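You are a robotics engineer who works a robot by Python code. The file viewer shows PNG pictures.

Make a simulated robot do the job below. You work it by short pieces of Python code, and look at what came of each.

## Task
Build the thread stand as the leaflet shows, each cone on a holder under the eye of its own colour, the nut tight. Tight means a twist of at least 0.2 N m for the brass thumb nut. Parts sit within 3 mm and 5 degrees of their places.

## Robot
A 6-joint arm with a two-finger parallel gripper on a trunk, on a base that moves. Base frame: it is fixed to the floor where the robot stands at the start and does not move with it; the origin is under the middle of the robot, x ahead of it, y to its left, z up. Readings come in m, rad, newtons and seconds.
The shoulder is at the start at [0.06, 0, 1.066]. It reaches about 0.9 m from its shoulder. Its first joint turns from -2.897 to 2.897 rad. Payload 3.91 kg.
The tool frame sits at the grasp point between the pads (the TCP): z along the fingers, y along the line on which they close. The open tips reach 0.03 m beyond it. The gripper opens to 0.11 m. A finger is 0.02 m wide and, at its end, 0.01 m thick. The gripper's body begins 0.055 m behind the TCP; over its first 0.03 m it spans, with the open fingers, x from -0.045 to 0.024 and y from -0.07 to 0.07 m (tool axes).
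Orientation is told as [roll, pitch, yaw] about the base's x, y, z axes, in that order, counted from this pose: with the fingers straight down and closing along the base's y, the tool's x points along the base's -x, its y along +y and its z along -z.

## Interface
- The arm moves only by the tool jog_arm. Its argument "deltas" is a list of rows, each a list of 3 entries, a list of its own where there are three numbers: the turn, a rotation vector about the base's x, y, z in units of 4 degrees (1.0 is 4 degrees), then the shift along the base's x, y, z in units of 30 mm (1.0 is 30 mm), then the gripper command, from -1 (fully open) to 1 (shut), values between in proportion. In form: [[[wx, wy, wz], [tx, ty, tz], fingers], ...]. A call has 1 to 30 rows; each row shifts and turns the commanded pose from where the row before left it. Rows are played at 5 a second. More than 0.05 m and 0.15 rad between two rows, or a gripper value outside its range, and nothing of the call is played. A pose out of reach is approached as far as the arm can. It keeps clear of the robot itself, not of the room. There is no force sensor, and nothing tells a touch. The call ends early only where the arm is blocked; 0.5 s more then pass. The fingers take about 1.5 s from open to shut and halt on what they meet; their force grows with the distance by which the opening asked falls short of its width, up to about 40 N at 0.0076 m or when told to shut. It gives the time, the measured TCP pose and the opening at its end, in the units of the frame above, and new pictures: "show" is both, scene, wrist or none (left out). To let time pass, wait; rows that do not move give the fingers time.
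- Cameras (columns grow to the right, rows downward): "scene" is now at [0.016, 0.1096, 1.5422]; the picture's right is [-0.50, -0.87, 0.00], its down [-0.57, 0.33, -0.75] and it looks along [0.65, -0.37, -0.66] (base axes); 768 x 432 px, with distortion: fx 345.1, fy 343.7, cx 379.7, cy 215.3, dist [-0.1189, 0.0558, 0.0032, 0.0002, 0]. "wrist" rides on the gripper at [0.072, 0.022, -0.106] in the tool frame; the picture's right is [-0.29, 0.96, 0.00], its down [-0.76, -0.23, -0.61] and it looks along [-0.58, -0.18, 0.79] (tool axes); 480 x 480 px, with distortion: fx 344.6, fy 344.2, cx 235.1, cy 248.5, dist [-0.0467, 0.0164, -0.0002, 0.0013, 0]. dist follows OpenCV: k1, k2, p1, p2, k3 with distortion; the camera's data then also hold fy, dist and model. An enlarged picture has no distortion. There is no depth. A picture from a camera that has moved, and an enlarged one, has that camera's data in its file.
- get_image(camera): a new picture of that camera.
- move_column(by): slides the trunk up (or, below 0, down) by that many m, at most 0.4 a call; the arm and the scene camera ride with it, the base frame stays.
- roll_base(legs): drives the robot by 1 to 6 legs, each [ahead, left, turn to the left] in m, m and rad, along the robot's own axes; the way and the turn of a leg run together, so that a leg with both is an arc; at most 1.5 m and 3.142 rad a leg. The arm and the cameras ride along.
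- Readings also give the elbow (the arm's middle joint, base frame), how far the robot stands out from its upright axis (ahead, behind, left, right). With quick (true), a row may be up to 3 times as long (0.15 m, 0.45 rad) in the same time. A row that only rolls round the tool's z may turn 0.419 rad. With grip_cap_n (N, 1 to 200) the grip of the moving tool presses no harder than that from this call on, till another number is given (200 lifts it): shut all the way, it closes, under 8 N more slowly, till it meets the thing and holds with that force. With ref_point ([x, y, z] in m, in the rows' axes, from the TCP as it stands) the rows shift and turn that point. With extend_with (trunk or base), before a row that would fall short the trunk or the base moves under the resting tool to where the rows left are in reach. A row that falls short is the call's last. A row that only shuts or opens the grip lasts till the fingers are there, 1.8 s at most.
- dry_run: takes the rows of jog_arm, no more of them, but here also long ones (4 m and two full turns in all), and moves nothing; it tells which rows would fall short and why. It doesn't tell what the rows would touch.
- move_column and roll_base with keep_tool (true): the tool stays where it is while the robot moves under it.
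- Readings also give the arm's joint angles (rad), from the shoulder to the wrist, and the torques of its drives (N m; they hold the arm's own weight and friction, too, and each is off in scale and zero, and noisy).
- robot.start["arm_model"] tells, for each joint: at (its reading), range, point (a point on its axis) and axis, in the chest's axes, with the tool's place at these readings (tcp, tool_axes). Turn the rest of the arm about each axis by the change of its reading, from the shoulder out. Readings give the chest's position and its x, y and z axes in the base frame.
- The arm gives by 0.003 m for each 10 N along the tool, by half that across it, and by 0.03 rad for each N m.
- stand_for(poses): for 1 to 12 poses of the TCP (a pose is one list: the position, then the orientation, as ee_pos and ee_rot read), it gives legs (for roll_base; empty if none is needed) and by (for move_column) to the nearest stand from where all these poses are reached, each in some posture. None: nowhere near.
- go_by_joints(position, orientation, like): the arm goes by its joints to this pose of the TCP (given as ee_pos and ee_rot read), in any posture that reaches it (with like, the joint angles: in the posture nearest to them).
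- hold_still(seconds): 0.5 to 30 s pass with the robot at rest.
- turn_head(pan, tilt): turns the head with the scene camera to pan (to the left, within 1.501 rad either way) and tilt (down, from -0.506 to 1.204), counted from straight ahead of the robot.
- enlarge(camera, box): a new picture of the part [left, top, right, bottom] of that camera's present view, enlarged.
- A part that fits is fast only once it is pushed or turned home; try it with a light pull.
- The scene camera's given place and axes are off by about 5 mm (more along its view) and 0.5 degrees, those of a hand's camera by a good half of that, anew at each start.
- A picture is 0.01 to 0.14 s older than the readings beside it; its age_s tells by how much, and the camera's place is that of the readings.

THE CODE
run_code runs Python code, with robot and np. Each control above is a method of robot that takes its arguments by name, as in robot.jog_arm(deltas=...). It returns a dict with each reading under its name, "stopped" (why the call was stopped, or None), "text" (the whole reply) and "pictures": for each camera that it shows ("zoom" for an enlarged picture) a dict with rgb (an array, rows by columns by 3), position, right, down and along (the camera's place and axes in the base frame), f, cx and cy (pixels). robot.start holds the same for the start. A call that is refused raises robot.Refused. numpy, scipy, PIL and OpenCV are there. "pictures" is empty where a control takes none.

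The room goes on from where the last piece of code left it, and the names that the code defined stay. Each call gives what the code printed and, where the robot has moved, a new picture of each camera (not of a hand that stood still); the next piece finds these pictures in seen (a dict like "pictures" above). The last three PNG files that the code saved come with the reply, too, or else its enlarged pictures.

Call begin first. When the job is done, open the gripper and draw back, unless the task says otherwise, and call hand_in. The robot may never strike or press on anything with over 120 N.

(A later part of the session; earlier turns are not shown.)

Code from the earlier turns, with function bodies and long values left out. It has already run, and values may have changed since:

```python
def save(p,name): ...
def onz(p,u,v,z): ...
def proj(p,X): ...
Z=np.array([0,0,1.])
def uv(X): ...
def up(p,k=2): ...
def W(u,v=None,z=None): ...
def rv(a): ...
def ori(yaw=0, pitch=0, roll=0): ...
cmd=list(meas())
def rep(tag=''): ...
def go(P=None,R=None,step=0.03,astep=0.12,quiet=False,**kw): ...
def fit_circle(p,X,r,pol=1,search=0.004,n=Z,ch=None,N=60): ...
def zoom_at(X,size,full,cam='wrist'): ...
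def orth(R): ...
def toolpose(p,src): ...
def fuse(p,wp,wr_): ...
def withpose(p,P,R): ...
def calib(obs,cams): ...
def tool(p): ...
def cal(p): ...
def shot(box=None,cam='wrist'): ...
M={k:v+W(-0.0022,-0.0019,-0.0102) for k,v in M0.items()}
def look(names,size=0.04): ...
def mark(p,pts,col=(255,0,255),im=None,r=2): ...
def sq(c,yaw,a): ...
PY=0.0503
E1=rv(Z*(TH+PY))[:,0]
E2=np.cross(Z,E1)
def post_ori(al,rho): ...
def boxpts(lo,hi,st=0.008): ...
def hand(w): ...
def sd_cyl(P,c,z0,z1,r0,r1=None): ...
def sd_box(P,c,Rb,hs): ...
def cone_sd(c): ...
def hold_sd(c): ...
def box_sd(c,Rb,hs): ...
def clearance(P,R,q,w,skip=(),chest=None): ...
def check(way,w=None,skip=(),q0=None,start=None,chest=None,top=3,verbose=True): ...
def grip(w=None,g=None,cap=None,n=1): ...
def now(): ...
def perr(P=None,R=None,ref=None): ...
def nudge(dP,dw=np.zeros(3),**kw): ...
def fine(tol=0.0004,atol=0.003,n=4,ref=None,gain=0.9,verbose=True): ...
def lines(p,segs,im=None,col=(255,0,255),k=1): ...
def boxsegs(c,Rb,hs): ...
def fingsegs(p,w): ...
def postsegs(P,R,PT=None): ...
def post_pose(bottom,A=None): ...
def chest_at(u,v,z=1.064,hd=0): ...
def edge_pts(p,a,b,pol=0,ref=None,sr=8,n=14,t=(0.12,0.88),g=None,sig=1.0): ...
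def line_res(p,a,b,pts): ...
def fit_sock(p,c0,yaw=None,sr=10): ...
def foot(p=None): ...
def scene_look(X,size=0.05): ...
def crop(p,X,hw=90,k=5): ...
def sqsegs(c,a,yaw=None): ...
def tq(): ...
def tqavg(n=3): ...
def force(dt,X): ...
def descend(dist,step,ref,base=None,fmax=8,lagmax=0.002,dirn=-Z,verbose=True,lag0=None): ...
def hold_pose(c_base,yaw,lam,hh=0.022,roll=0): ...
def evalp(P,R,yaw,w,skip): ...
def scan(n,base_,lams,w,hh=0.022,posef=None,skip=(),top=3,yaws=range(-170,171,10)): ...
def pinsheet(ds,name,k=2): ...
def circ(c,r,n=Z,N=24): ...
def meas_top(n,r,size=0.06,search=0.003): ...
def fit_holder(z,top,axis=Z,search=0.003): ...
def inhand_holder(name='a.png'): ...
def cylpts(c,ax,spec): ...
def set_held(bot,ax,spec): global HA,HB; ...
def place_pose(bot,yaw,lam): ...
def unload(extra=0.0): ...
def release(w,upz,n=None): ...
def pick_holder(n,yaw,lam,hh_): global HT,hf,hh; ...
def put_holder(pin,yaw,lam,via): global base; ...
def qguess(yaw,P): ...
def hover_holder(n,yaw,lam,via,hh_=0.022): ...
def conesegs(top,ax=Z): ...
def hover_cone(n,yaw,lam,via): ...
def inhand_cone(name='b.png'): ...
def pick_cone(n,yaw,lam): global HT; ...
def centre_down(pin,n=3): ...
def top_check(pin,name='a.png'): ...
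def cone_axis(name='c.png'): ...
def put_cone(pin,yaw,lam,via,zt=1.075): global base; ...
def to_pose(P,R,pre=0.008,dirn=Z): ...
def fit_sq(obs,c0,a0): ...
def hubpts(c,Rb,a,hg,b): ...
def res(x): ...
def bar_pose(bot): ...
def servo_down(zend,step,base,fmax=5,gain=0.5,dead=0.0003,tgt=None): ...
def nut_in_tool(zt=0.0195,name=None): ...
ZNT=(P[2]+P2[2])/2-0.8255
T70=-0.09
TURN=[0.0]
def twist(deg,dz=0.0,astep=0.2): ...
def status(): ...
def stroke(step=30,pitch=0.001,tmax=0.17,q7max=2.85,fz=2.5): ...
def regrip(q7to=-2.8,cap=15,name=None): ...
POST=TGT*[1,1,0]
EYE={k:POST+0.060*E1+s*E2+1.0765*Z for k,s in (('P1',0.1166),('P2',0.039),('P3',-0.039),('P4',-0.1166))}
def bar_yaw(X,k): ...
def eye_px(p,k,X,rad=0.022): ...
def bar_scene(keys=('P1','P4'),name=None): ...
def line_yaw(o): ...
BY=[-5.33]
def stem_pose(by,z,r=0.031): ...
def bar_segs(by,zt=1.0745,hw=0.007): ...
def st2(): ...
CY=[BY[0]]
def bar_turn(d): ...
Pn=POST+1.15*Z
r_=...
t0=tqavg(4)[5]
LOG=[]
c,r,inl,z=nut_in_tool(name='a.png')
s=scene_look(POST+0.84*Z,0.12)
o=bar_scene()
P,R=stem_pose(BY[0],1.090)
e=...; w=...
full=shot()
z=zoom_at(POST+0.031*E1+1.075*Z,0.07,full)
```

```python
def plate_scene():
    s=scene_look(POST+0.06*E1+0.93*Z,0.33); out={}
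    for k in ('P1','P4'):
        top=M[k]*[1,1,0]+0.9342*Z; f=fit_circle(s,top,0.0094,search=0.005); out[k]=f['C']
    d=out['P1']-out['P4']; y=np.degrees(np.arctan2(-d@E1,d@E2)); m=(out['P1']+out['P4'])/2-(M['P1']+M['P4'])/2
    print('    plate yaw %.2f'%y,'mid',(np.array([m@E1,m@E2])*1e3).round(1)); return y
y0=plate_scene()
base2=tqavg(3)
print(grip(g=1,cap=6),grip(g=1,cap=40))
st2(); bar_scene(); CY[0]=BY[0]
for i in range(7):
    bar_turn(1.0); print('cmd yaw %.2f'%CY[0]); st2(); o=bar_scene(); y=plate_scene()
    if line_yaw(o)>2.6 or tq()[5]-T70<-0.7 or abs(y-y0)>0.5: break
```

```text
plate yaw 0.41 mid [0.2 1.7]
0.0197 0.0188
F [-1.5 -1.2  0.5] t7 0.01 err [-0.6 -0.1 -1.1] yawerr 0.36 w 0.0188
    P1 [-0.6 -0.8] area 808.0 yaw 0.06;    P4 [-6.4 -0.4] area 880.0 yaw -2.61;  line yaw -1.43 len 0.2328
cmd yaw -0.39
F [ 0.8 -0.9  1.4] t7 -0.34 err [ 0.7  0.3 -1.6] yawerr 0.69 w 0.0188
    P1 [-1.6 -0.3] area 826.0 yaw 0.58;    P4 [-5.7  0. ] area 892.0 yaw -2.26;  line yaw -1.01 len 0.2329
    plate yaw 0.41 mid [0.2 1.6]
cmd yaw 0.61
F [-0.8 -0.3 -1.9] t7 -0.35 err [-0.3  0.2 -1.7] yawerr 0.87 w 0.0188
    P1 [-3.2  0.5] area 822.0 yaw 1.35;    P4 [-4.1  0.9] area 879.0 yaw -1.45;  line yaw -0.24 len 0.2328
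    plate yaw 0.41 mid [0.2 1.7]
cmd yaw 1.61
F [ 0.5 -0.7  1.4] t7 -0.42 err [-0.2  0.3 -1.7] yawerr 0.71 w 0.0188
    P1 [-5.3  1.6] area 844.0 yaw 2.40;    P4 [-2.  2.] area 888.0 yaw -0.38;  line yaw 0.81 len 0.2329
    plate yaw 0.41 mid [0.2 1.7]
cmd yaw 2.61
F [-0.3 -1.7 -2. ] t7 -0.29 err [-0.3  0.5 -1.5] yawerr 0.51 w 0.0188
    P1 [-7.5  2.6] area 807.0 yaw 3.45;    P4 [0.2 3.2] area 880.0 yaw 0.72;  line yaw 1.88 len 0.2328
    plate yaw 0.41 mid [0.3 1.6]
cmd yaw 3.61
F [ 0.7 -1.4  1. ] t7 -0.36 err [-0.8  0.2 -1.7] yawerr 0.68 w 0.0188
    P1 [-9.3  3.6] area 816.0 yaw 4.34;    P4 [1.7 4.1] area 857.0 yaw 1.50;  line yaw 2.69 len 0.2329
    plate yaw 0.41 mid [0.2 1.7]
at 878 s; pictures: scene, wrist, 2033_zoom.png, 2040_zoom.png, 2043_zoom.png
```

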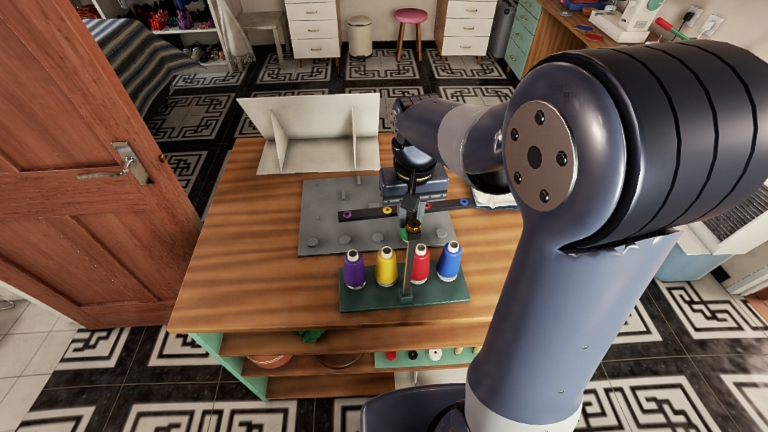

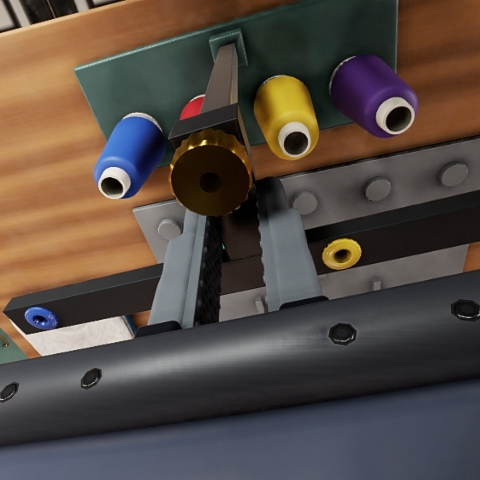

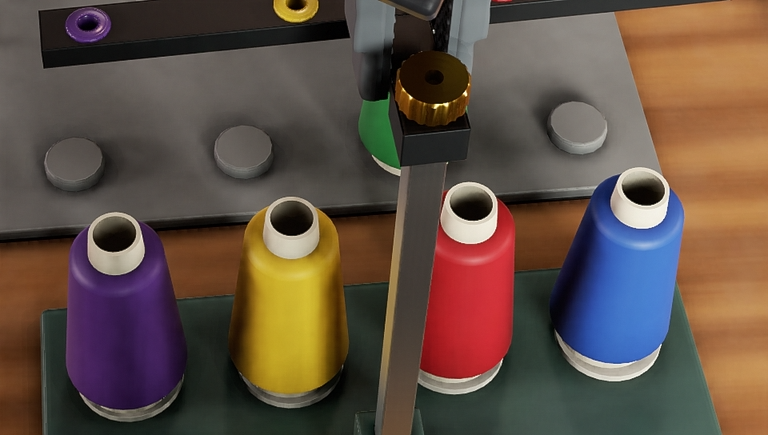

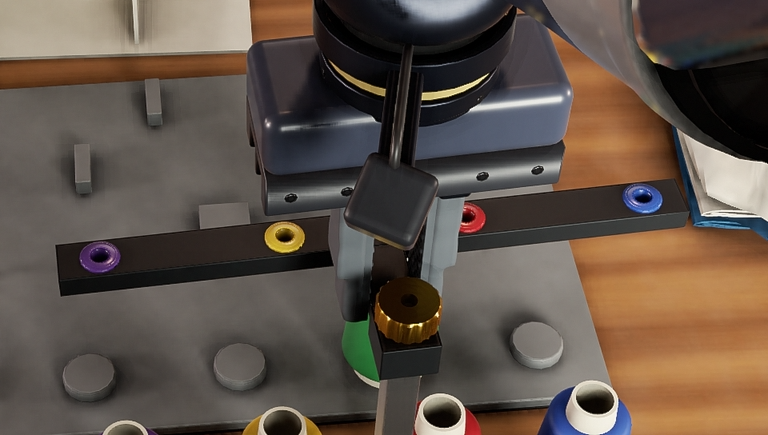

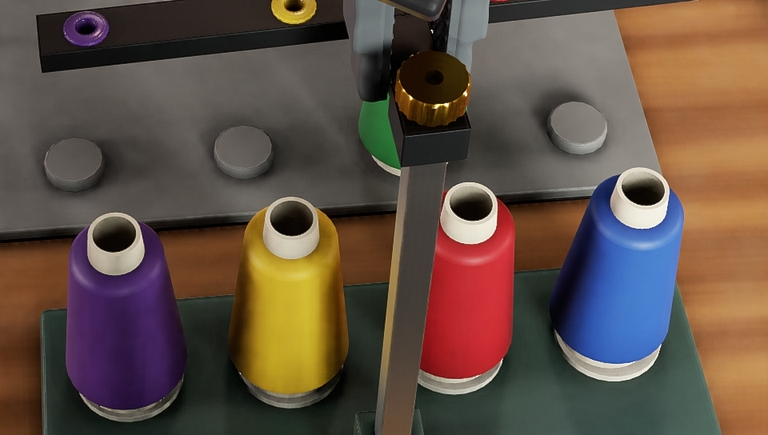

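```python
bar_turn(0.8); st2(); bar_scene(); plate_scene()
bar_turn(-0.7)
grip(0.036,n=2)
go(cmd[0]+0.06*Z,step=0.012,quiet=True)
bar_scene()
Pn=POST+1.15*Z
print(check([(Pn,cmd[1]),(POST+1.1177*Z,cmd[1])]))
go(Pn,quiet=True); go(POST+1.13*Z,step=0.01,quiet=True)
P,R=now(); c,r_,inl,z=nut_in_tool(P[2]-1.0982); print('nut in tool',(c*1e3).round(2),r_,inl)
if inl>0.6 and np.linalg.norm(c[:2])<0.004:
    nudge(R@np.r_[c[:2],0]*0.6)
    go(cmd[0]+(1.1177-now()[0][2])*Z,step=0.006,quiet=True)
    for i in range(4):
        P,R=now(); c,r_,inl,z=nut_in_tool(P[2]-1.0982); print('nut in tool',(c*1e3).round(2),round(r_*1e3,2),inl,P[2])
        if np.linalg.norm(c[:2])<0.0005 or i==3: break
        nudge(R@np.r_[c[:2],0]*0.6)
save(up(z),'a.png')
```

```text
F [ 1.3 -3.9  1.9] t7 -0.34 err [-0.1  0.3 -1.6] yawerr 0.65 w 0.0188
    P1 [-11.1   4.7] area 808.0 yaw 5.26;    P4 [3.5 5.2] area 877.0 yaw 2.43;  line yaw 3.58 len 0.2331
    plate yaw 0.41 mid [0.2 1.7]
    P1 [-11.2   4.4] area 859.0 yaw 5.26;    P4 [3.9 5.1] area 876.0 yaw 2.57;  line yaw 3.70 len 0.2330
[ 0.47 -0.22  1.15] q [-0.19  0.2   1.66  0.    1.28  0.08] ikerr 0.0000 lim 0.72 dq 0.05 sing 1.28 [('fing/post', 24), ('fing/gstem', 36), ('fing/gbar', 46)]
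[ 0.47  -0.22   1.118] q [-0.19  0.24  1.72  0.    1.18  0.08] ikerr 0.0000 lim 0.78 dq 0.05 sing 1.18 [('fing/gstem', 6), ('fing/post', 10), ('fing/gbar', 38)]
0.006235312678731909
nut in tool [-0.51 -0.42 33.29] 0.003389111788467744 0.8166666666666667
nut in tool [ 0.26 -0.25 18.74] 3.38 0.8 1.1169386701502502
at 885 s; pictures: scene, wrist, a.png
```

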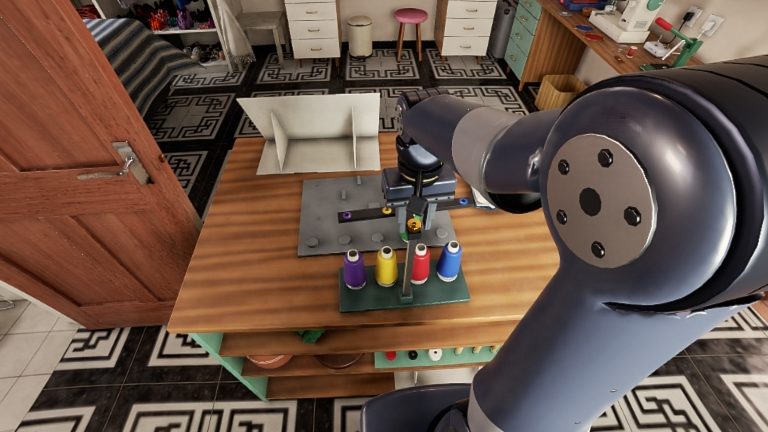

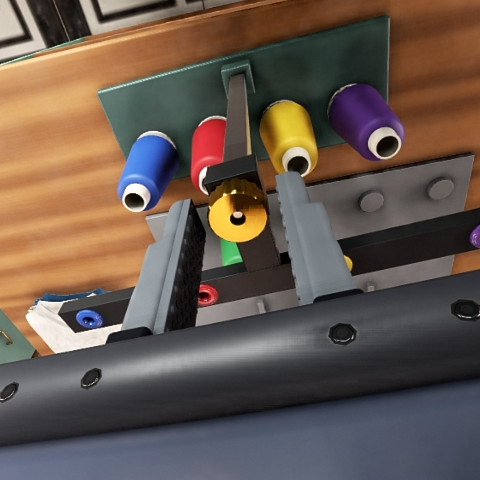

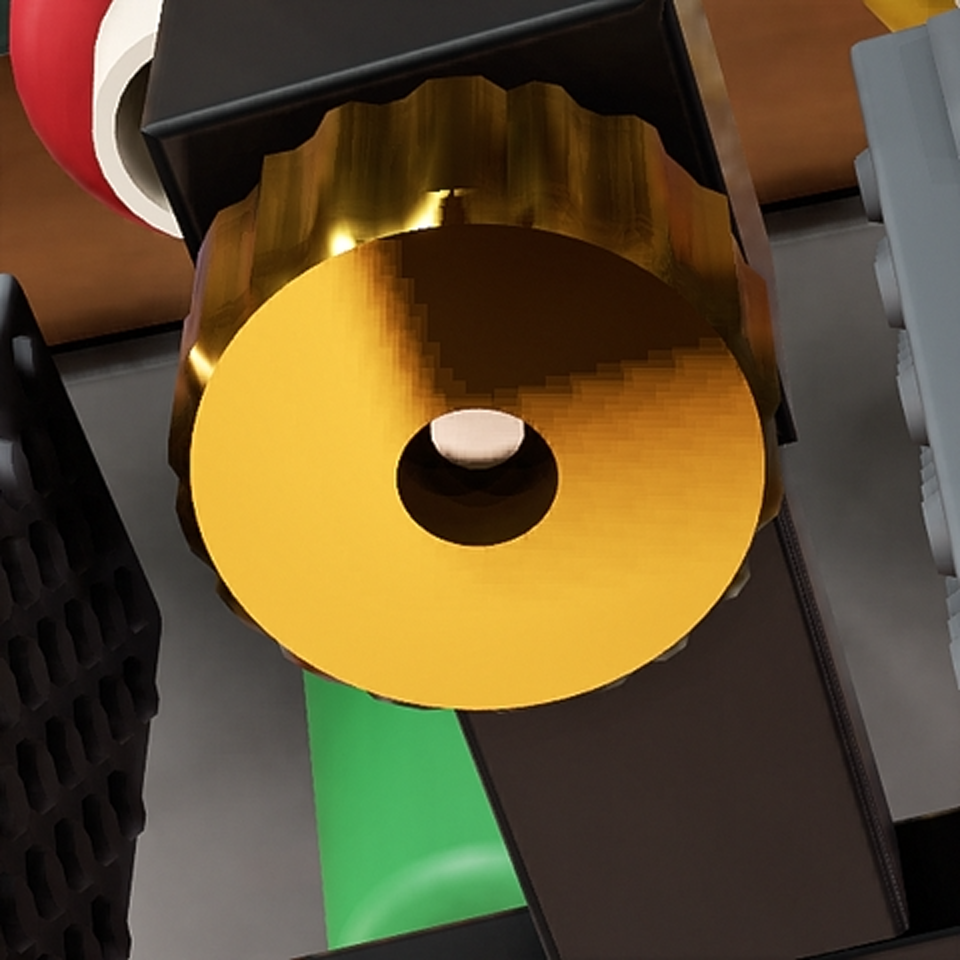

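```python
print(grip(g=1,cap=6),grip(g=1,cap=40))
status(); bar_scene()
for i in range(8):
    twist(10)
    X,F,t1=status(); t=tqavg(3)[5]-T70; print('   avg t7 %.3f'%t)
    o=bar_scene(); LOG.append((TURN[0],t1,t))
    if t>0.52: break
    if 'P1' in o and 'P4' in o and line_yaw(o)<0.5: break
plate_scene()
c,r,inl,z=nut_in_tool(name='a.png'); print(c*1e3,r,inl)
```

```text
0.0245 0.0244
turn 1581 q7 0.09 z 1.0836 off [ 0.7 -0.8] lag 1.6 rot [-1. -4. -8.] F [-0.1  0.4  0.9] t7 -0.02 w 0.0244
    P1 [-10.9   4.4] area 829.0 yaw 5.14;    P4 [4. 5.] area 865.0 yaw 2.61;  line yaw 3.66 len 0.2331
turn 1591 q7 0.25 z 1.0836 off [ 0.4 -0.3] lag 1.6 rot [-2. -2.  5.] F [-0.9  0.1  1.3] t7 0.24 w 0.0235
   avg t7 0.230
    P1 [-10.5   3.9] area 846.0 yaw 4.92;    P4 [3.6 4.8] area 887.0 yaw 2.42;  line yaw 3.49 len 0.2327
turn 1601 q7 0.41 z 1.0836 off [ 1.  -0.2] lag 1.7 rot [-2. -2. 17.] F [-0.3 -0.1  1.7] t7 0.46 w 0.023
   avg t7 0.350
    P1 [-9.5  3.6] area 848.0 yaw 4.45;    P4 [2.5 4.3] area 886.0 yaw 1.87;  line yaw 2.95 len 0.2328
turn 1611 q7 0.59 z 1.0837 off [ 0.1 -0.9] lag 1.8 rot [-3. -1. 15.] F [ 1.6 -1.   1.7] t7 0.50 w 0.023
   avg t7 0.390
    P1 [-8.4  2.9] area 833.0 yaw 3.89;    P4 [1.  3.4] area 890.0 yaw 1.09;  line yaw 2.32 len 0.2329
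turn 1621 q7 0.76 z 1.0835 off [ 0.3 -0.4] lag 1.6 rot [-3. -1. 18.] F [ 2.1 -0.8  1.5] t7 0.56 w 0.0231
   avg t7 0.397
    P1 [-7.1  2.3] area 876.0 yaw 3.25;    P4 [-0.5  2.9] area 876.0 yaw 0.39;  line yaw 1.63 len 0.2327
turn 1631 q7 0.94 z 1.0836 off [ 0.7 -0. ] lag 1.6 rot [-5. -0. 14.] F [-0.7 -2.7  2.3] t7 0.48 w 0.0231
   avg t7 0.327
    P1 [-5.8  1.9] area 823.0 yaw 2.63;    P4 [-1.4  2.3] area 869.0 yaw -0.09;  line yaw 1.06 len 0.2328
turn 1641 q7 1.12 z 1.0831 off [ 0.2 -0.5] lag 1.1 rot [-6.  3. 13.] F [-1.1 -2.9  2.4] t7 0.42 w 0.0246
   avg t7 0.363
    P1 [-4.8  1.5] area 816.0 yaw 2.18;    P4 [-2.2  1.9] area 895.0 yaw -0.46;  line yaw 0.65 len 0.2328
turn 1651 q7 1.30 z 1.0831 off [ 0.2 -0.1] lag 1.2 rot [-7.  4.  5.] F [-1.3 -2.2  1.3] t7 0.28 w 0.0247
   avg t7 0.230
    P1 [-4.2  1.2] area 833.0 yaw 1.88;    P4 [-2.6  1.6] area 893.0 yaw -0.71;  line yaw 0.38 len 0.2328
    plate yaw 0.41 mid [0.3 1.6]
[-0.18168075 -0.07882605 19.5       ] 0.0033931566578475456 1.0
at 895 s; pictures: scene, wrist, a.png
```

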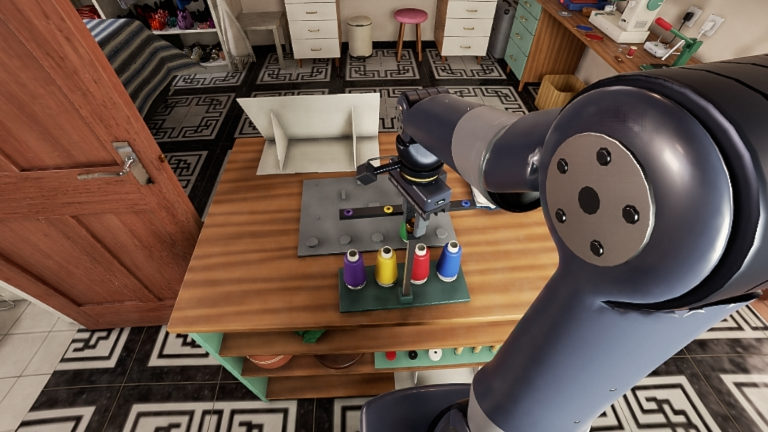

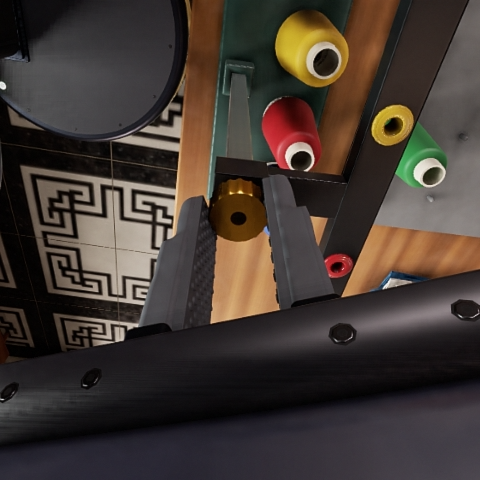

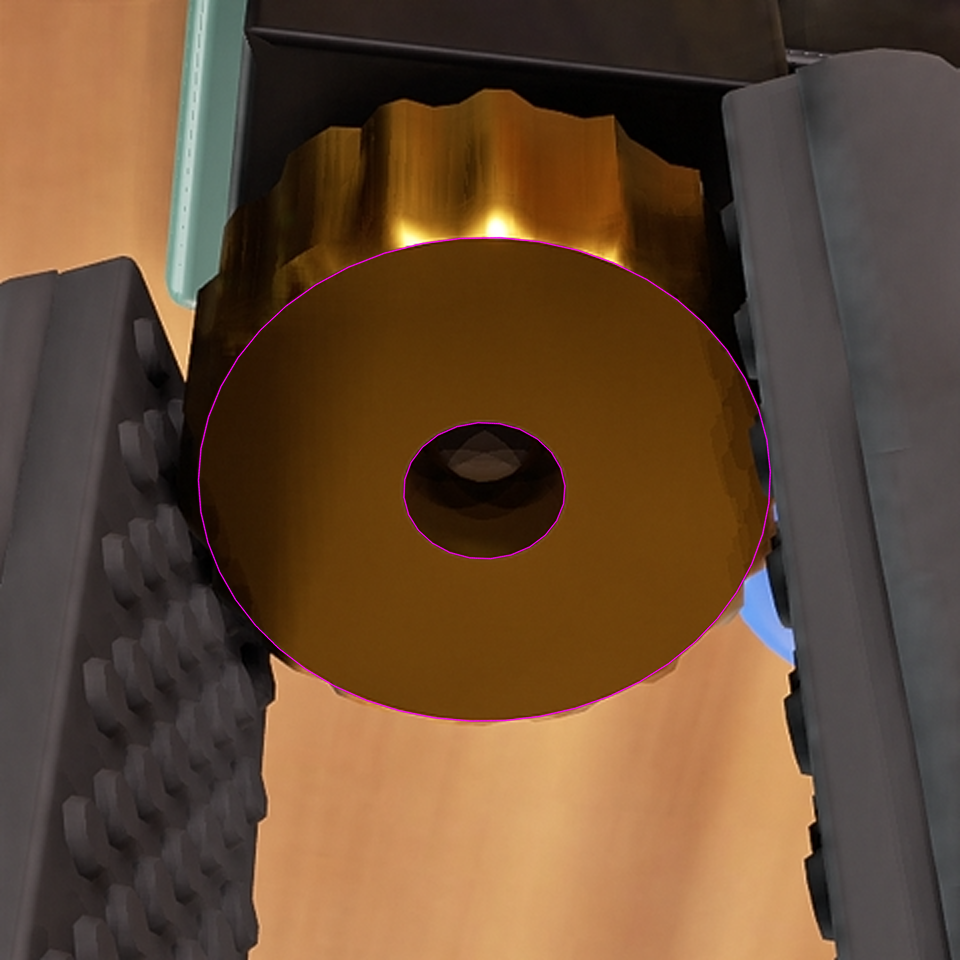

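```python
for i in range(5):
    twist(5)
    X,F,t1=status(); t=tqavg(3)[5]-T70; print('   avg t7 %.3f'%t)
    o=bar_scene(); LOG.append((TURN[0],t1,t))
    if t>0.36: break
    if 'P1' in o and 'P4' in o and line_yaw(o)<-0.3: break
plate_scene()
c,r,inl,z=nut_in_tool(name='a.png'); print(c*1e3,r,inl)
```

```text
turn 1656 q7 1.38 z 1.0832 off [ 0.4 -0.1] lag 1.3 rot [-6.  5.  9.] F [-1.1 -2.4  1.4] t7 0.21 w 0.0246
   avg t7 0.237
    P1 [-4.1  1.1] area 826.0 yaw 1.84;    P4 [-3.1  1.5] area 883.0 yaw -0.91;  line yaw 0.25 len 0.2328
turn 1661 q7 1.47 z 1.0832 off [ 0.3 -0.3] lag 1.3 rot [-6.  6.  5.] F [-1.   0.   1.5] t7 0.10 w 0.0244
   avg t7 0.093
    P1 [-3.9  0.7] area 806.0 yaw 1.67;    P4 [-3.3  1.2] area 869.0 yaw -1.09;  line yaw 0.14 len 0.2327
turn 1666 q7 1.57 z 1.0831 off [-0.3 -0.5] lag 1.2 rot [-5.  7. -2.] F [-0.8  0.3  0.9] t7 0.04 w 0.024
   avg t7 0.010
    P1 [-3.8  0.7] area 819.0 yaw 1.62;    P4 [-3.2  1.1] area 872.0 yaw -1.02;  line yaw 0.15 len 0.2328
turn 1671 q7 1.66 z 1.0833 off [0.2 0.4] lag 1.4 rot [-5.  7. -8.] F [-1.2 -0.5 -0.7] t7 -0.11 w 0.0233
   avg t7 -0.100
    P1 [-3.8  1. ] area 842.0 yaw 1.71;    P4 [-2.6  1.4] area 909.0 yaw -0.73;  line yaw 0.31 len 0.2329
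turn 1676 q7 1.74 z 1.0836 off [0.4 0.1] lag 1.7 rot [-8.  2.  8.] F [-1.  -0.7  0.8] t7 0.34 w 0.0229
   avg t7 0.320
    P1 [-3.5  0.6] area 826.0 yaw 1.50;    P4 [-3.4  1.1] area 893.0 yaw -1.12;  line yaw 0.04 len 0.2327
    plate yaw 0.41 mid [0.2 1.7]
[-0.18602112 -0.04732964 19.5       ] 0.0033900654780768323 1.0
at 900 s; pictures: scene, wrist, a.png
```

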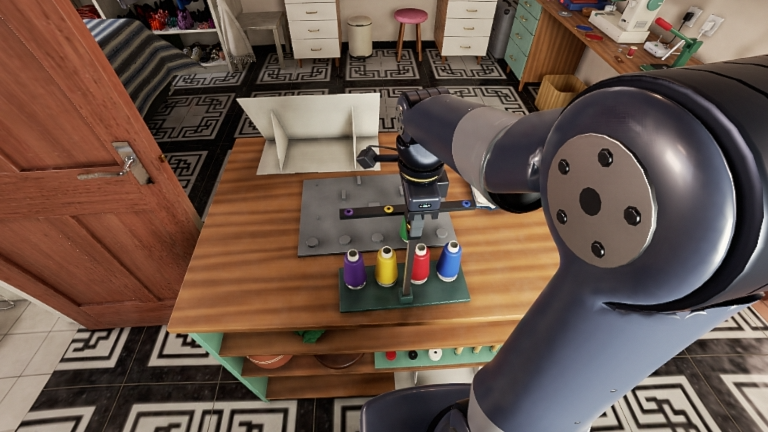

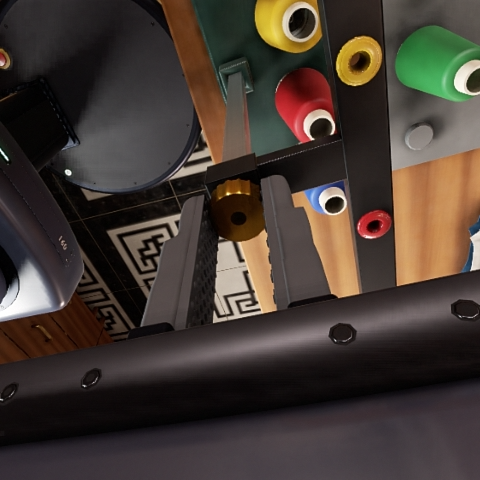

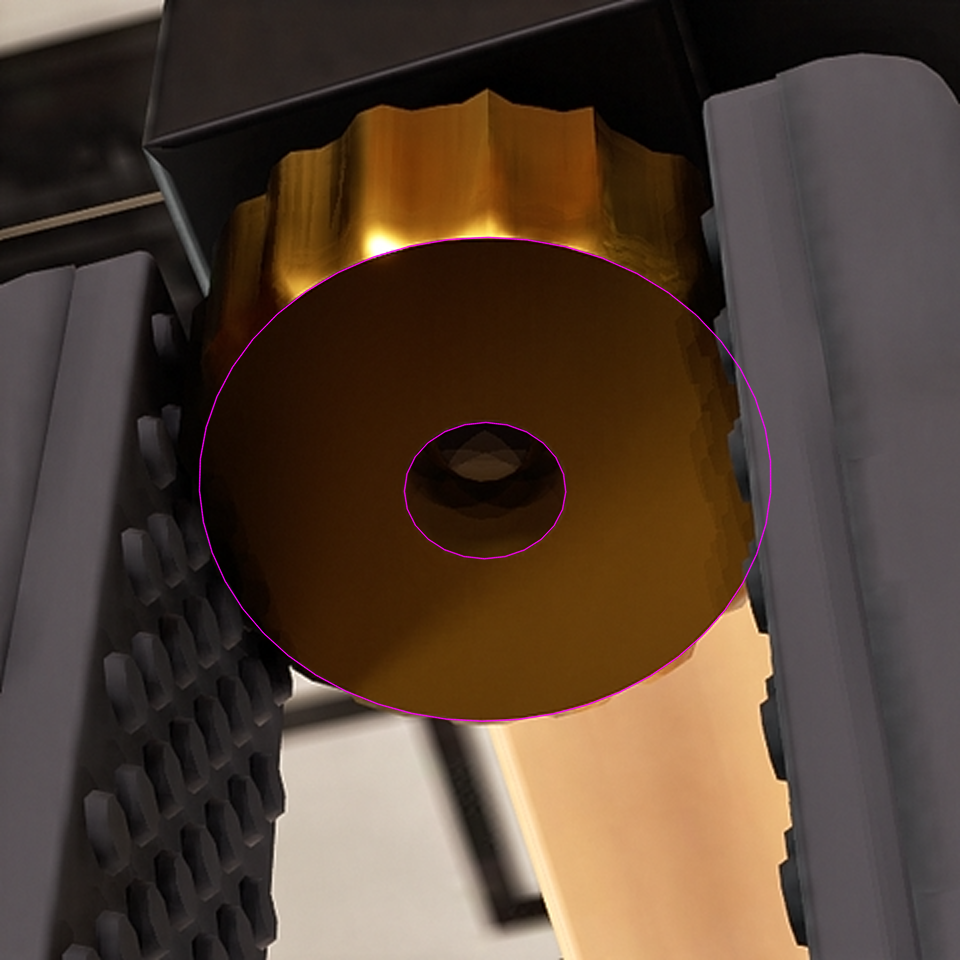

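```python
twist(4)
X,F,t1=status(); t=tqavg(3)[5]-T70; print('   avg t7 %.3f'%t); bar_scene()
twist(-0.8)
release(0.045,0.07)
print('t7 free',tqavg(4)[5]-T70)
o=bar_scene(keys=('P1','P2','P3','P4'),name='a.png'); plate_scene()
```

```text
turn 1680 q7 1.80 z 1.0830 off [-0.4 -0.1] lag 1.1 rot [-8.  5. 18.] F [-0.7 -1.8  1.7] t7 0.50 w 0.0235
   avg t7 0.387
    P1 [-2.6  0.4] area 836.0 yaw 1.07;    P4 [-4.1  0.8] area 910.0 yaw -1.47;  line yaw -0.39 len 0.2328
t7 free -0.0050000000000000044
    P1 [-2.8  0.3] area 831.0 yaw 1.16;    P2 [-2.2  0.3] area 1107.0 yaw 1.18;    P3 [-4.  -1.9] area 672.0 yaw -3.16;    P4 [-4.6  0.7] area 874.0 yaw -1.68;  line yaw -0.43 len 0.2328
    plate yaw 0.40 mid [0.2 1.7]
at 905 s; pictures: scene, wrist, a.png
```

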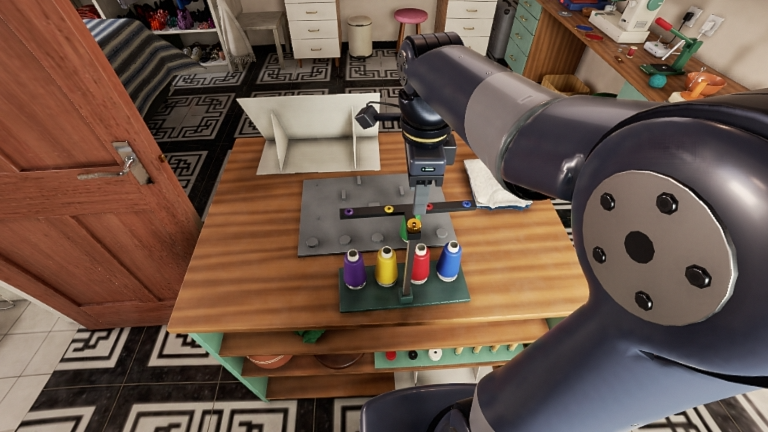

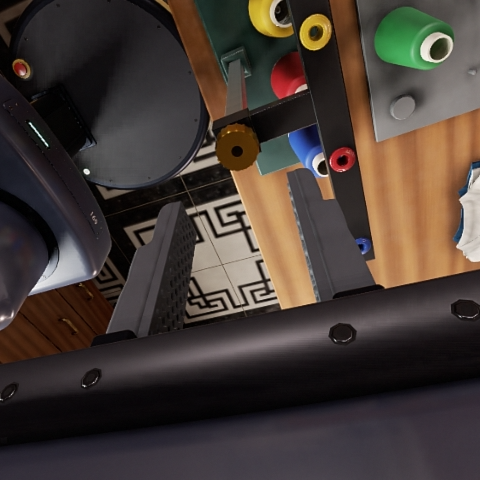

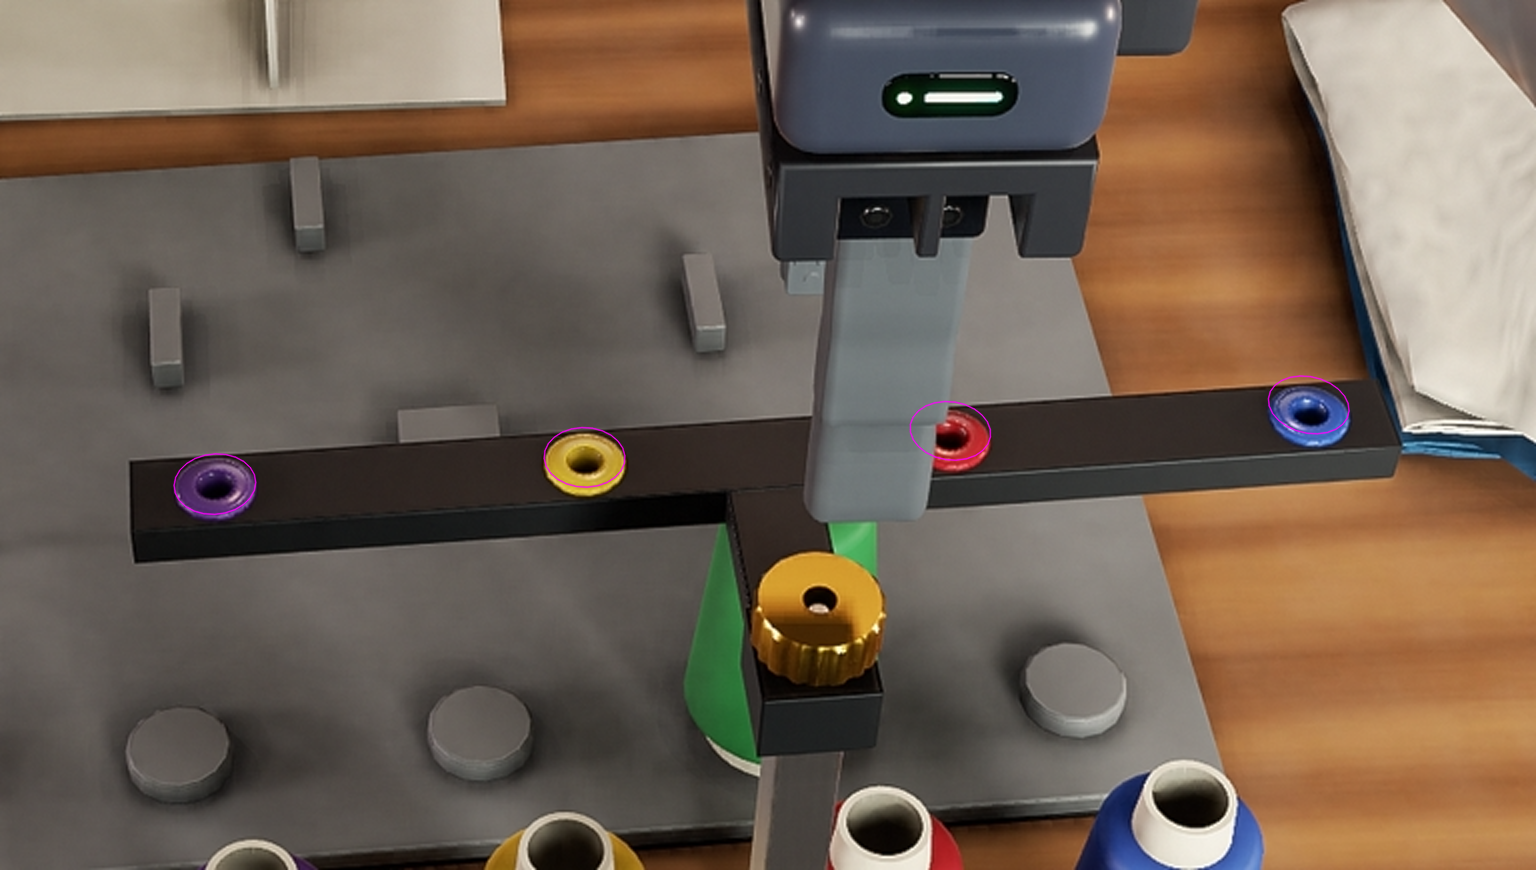

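```python
views=[]
way=[(POST+0.05*E1+0.035*E2+1.19*Z,ori(np.degrees(PY)-15)),(POST+0.14*E1-0.03*E2+1.19*Z,ori(np.degrees(PY)-15))]
w=check(way); print(w)
if w>0.02:
    for i,(P,R) in enumerate(way):
        go(P,R,quiet=True); full=shot(); d={}
        for k in EYE:
            c=proj(full,EYE[k])[0]
            if 25<c[0]<455 and 25<c[1]<300:
                z=zoom_at(EYE[k],0.04,full); r=eye_px(z,k,EYE[k],rad=0.0115)
                if r is not None:
                    X=onz(z,*r[0],1.0760); dist=(EYE[k]-z['position'])@z['along']
                    d[k]=(z,r[0]); print(i,k,(np.array([(X-EYE[k])@E1,(X-EYE[k])@E2])*1e3).round(1),'area mm2 %.0f'%(r[1]*(dist/z['f']*1e3)**2))
        views.append(d)
        segs=bar_segs(0,hw=0.009)
        for k in EYE: segs+=circ(M[k]*[1,1,0]+0.9342*Z,0.0094)
        save(lines(full,segs,k=2),'ab'[i]+'.png')
```

```text
[ 0.518 -0.183  1.19 ] q [-0.26  0.31  1.4   0.    1.43  0.47] ikerr 0.0000 lim 0.58 dq 0.11 sing 1.40 [('fing/post', 60), ('fing/gstem', 74), ('fing/gbar', 78)]
[ 0.611 -0.243  1.19 ] q [-0.09  0.53  1.1   0.    1.51  0.3 ] ikerr 0.0000 lim 0.50 dq 0.05 sing 1.43 [('fing/post', 72), ('fing/gstem', 76), ('fing/gbar', 80)]
0.060185987018777705
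0 P1 [-0.5 -0. ] area mm2 225
0 P2 [-0.3 -0.6] area mm2 224
0 P3 [-1.1 -0.4] area mm2 195
0 P4 [-1.   0.3] area mm2 171
1 P4 [-0.6 -0. ] area mm2 227
at 910 s; pictures: scene, wrist, a.png, b.png
```

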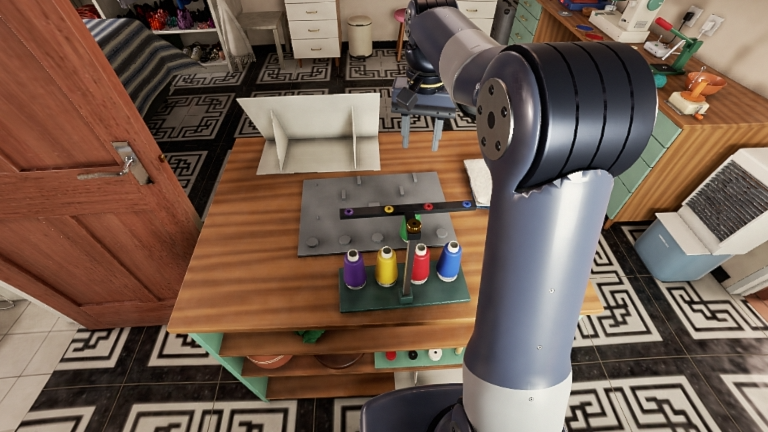

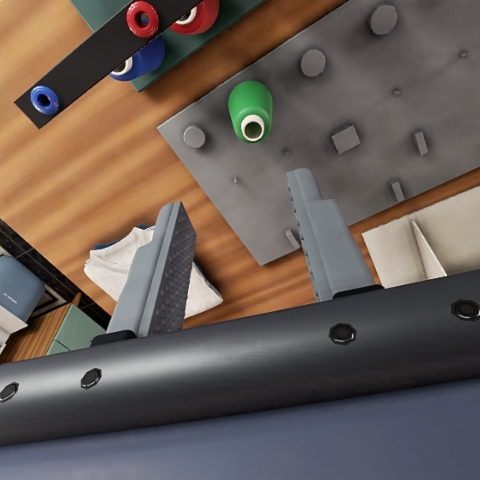

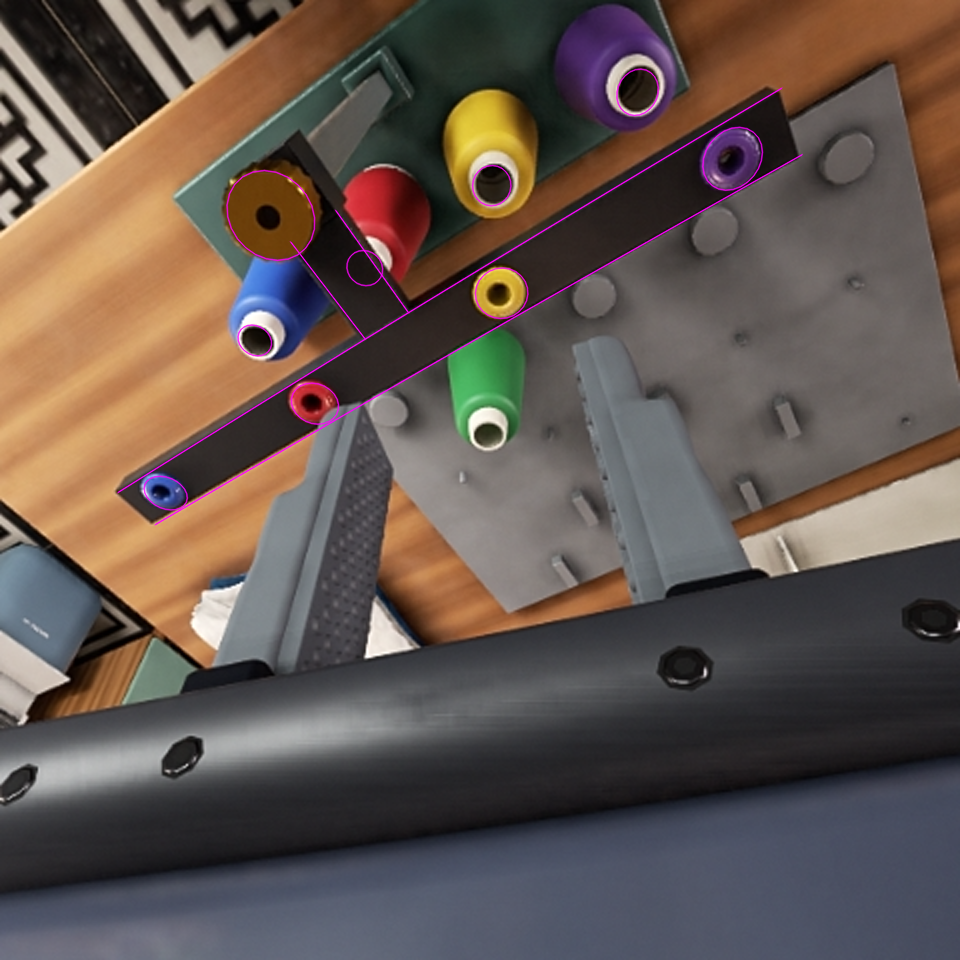

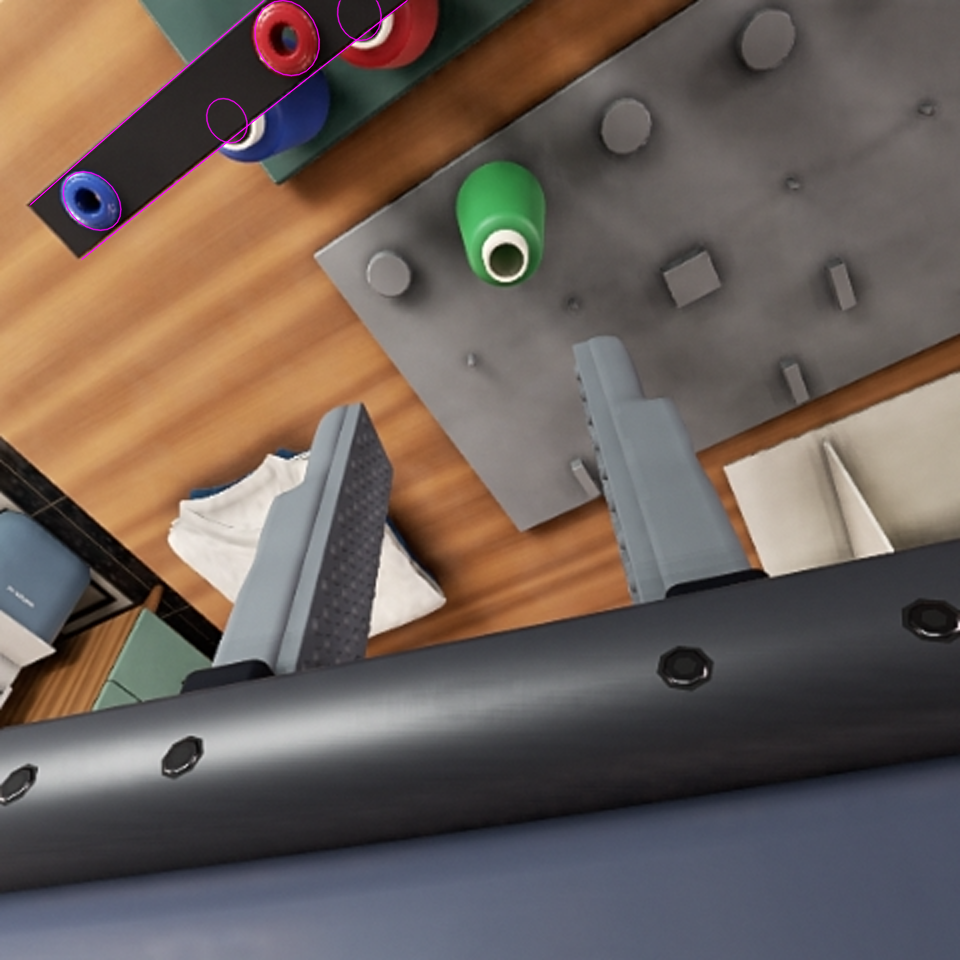

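```python
way=[(W(0.53,-0.45,1.20),ori(40)),(W(0.44,-0.44,1.14),ori(80,25))]
w=check(way); print(w)
if w>0.03:
    for P,R in way: go(P,R,quiet=True)
    rep()
    full=shot(); print(proj(full,POST+1.085*Z), uv(full['position']))
    z=zoom_at(POST+1.082*Z+0.005*E1,0.06,full); save(up(z),'a.png')
    s=scene_look(POST+0.06*E1+0.97*Z,0.52); save(up(s,2),'b.png')
```

```text
[ 0.53 -0.45  1.2 ] q [ 0.38  0.38  1.28  0.    1.48 -1.07] ikerr 0.0000 lim 0.51 dq 0.10 sing 1.47 [('fing/gbar', 85), ('fing/gstem', 97), ('fing/post', 125)]
[ 0.44 -0.44  1.14] q [ 0.66  0.31  1.63  0.39  1.43 -2.16] ikerr 0.0000 lim 0.57 dq 0.14 sing 1.39 [('fing/gbar', 94), ('body/gbar', 154), ('wrist2/gbar', 187)]
0.08549174383320121
 tcp [ 0.4393 -0.4401  1.141 ] err mm [-0.7 -0.1  1. ] rot err mrad [ 5. -3. -6.] w 0.0452 q [0.661, 0.304, 0.0, 1.627, 0.394, 1.436, -2.149] tq [-1.82, -11.32, -0.45, -5.84, 0.22, 0.24, -0.06] chest z 1.1163
[[295.56960201 290.54565644]] [ 0.3985283  -0.54604555  1.20123849]
at 914 s; pictures: scene, wrist, a.png, b.png
```

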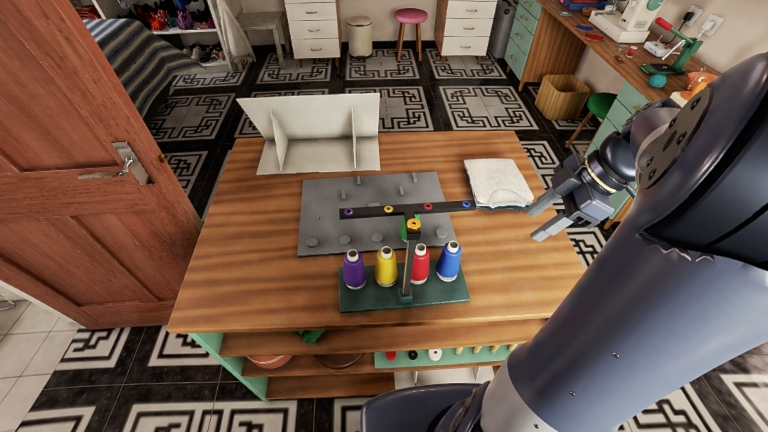

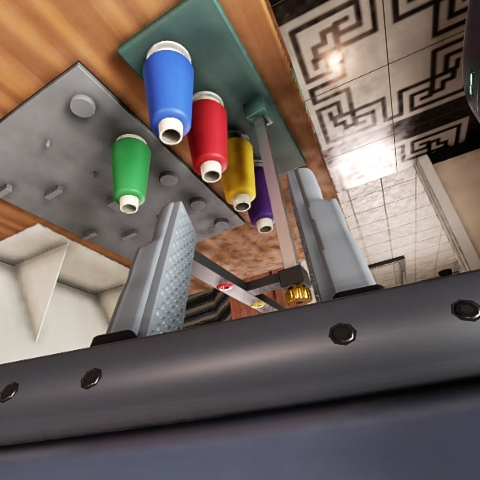

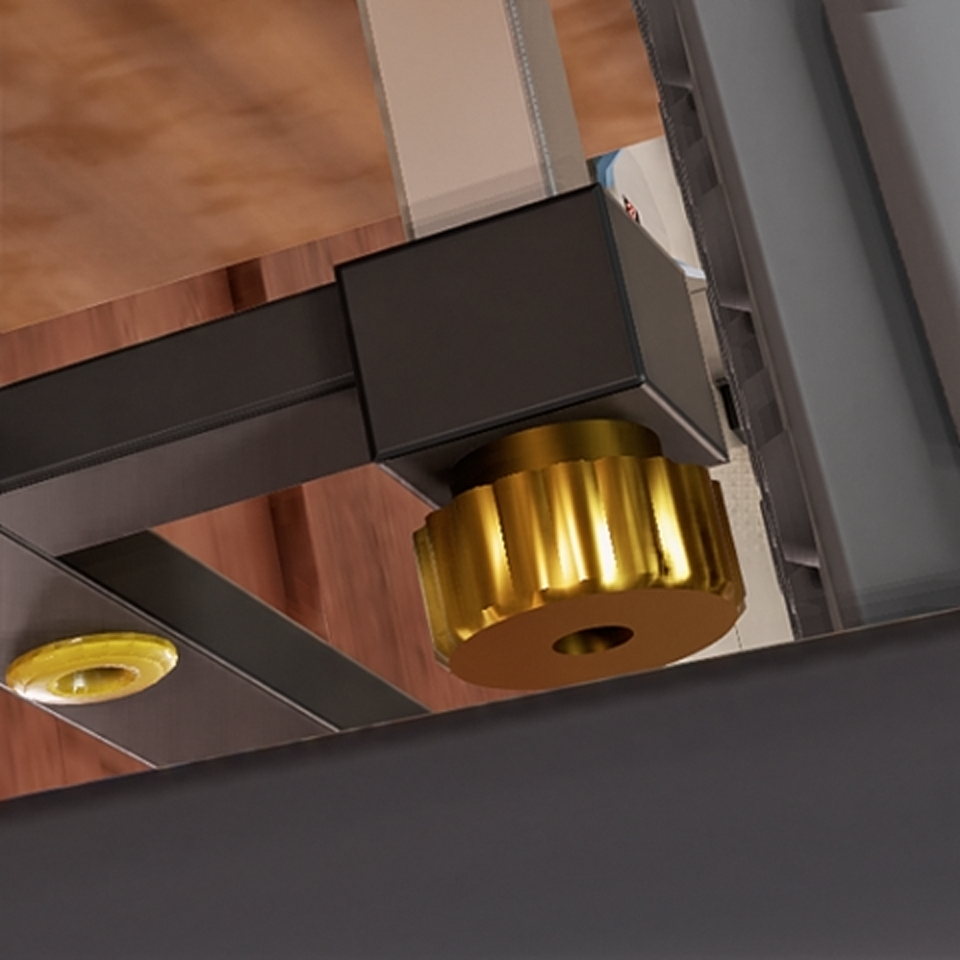

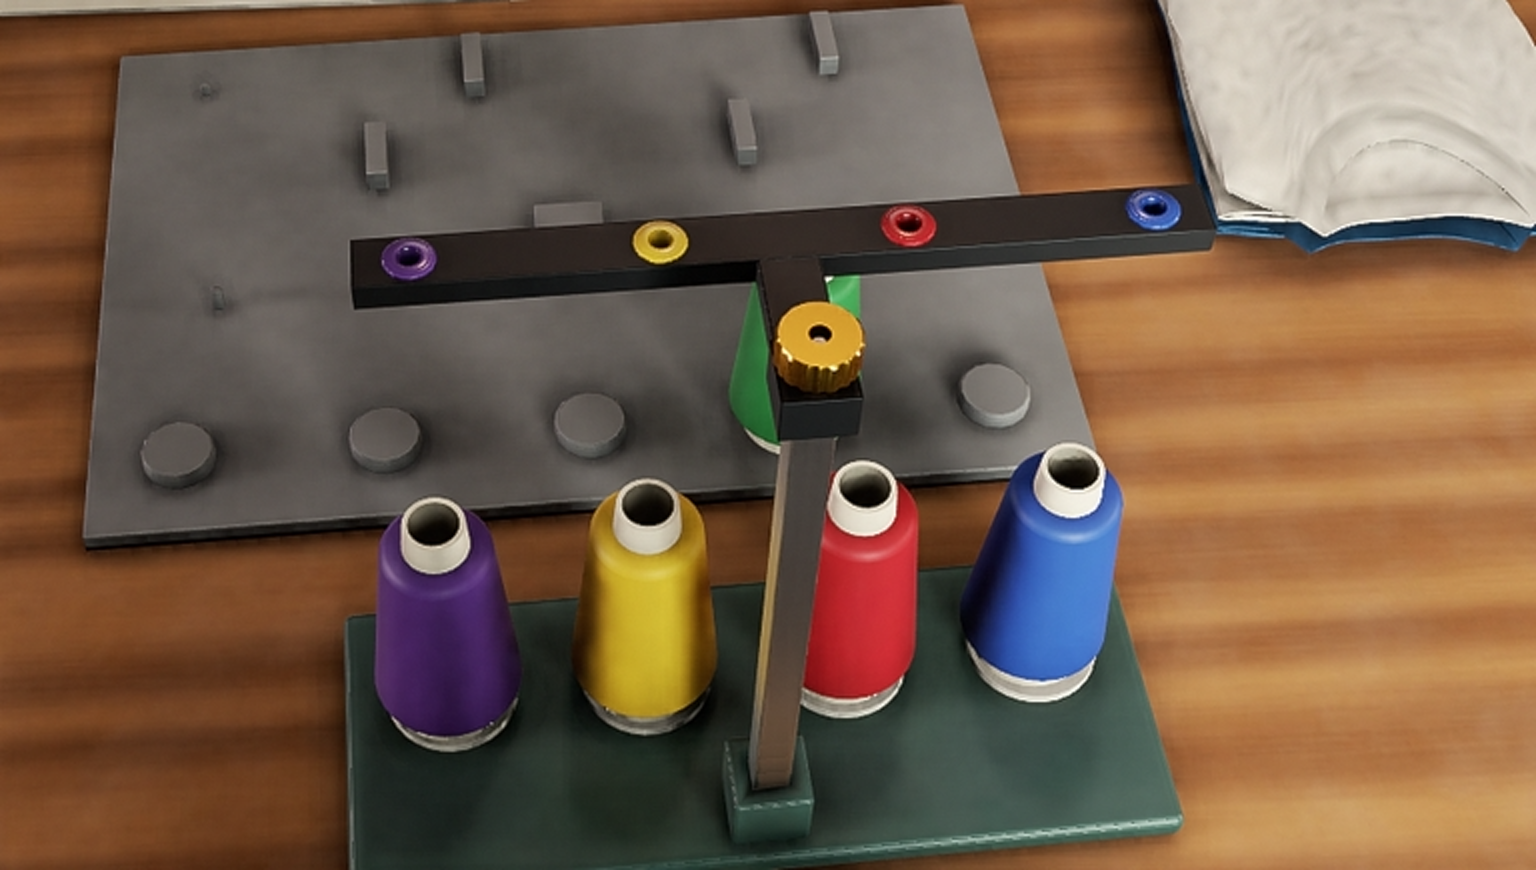

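```python
way=[(W(0.44,-0.50,1.22),ori(60,0))]
w=check(way,w=0.11); print(w)
if w>0.03:
    for P,R in way: go(P,R,quiet=True)
grip(g=-1,cap=200,n=2); rep()
robot.hold_still(seconds=8)
o=bar_scene(keys=('P1','P2','P3','P4')); plate_scene()
s=scene_look(POST+0.06*E1+0.97*Z,0.56); save(up(s,2),'b.png')
```

```text
[ 0.44 -0.5   1.22] q [ 0.58  0.22  1.42  0.    1.5  -1.63] ikerr 0.0000 lim 0.51 dq 0.09 sing 1.44 [('fing/gbar', 106), ('body/gbar', 168), ('wrist2/gbar', 200)]
0.10586708550166249
 tcp [ 0.4374 -0.5005  1.2206] err mm [-2.6 -0.5  0.6] rot err mrad [ 0. -4. -3.] w 0.1095 q [0.583, 0.213, 0.0, 1.424, 0.0, 1.499, -1.627] tq [-1.94, -10.38, -0.18, -7.6, -0.09, -0.03, -0.05] chest z 1.1163
    P1 [-2.9  0.3] area 822.0 yaw 1.20;    P2 [-2.2  0.2] area 1123.0 yaw 1.10;    P3 [-2.9  0.7] area 1127.0 yaw -0.84;    P4 [-4.6  0.7] area 872.0 yaw -1.69;  line yaw -0.42 len 0.2329
    plate yaw 0.41 mid [0.2 1.7]
at 925 s; pictures: scene, wrist, b.png
```

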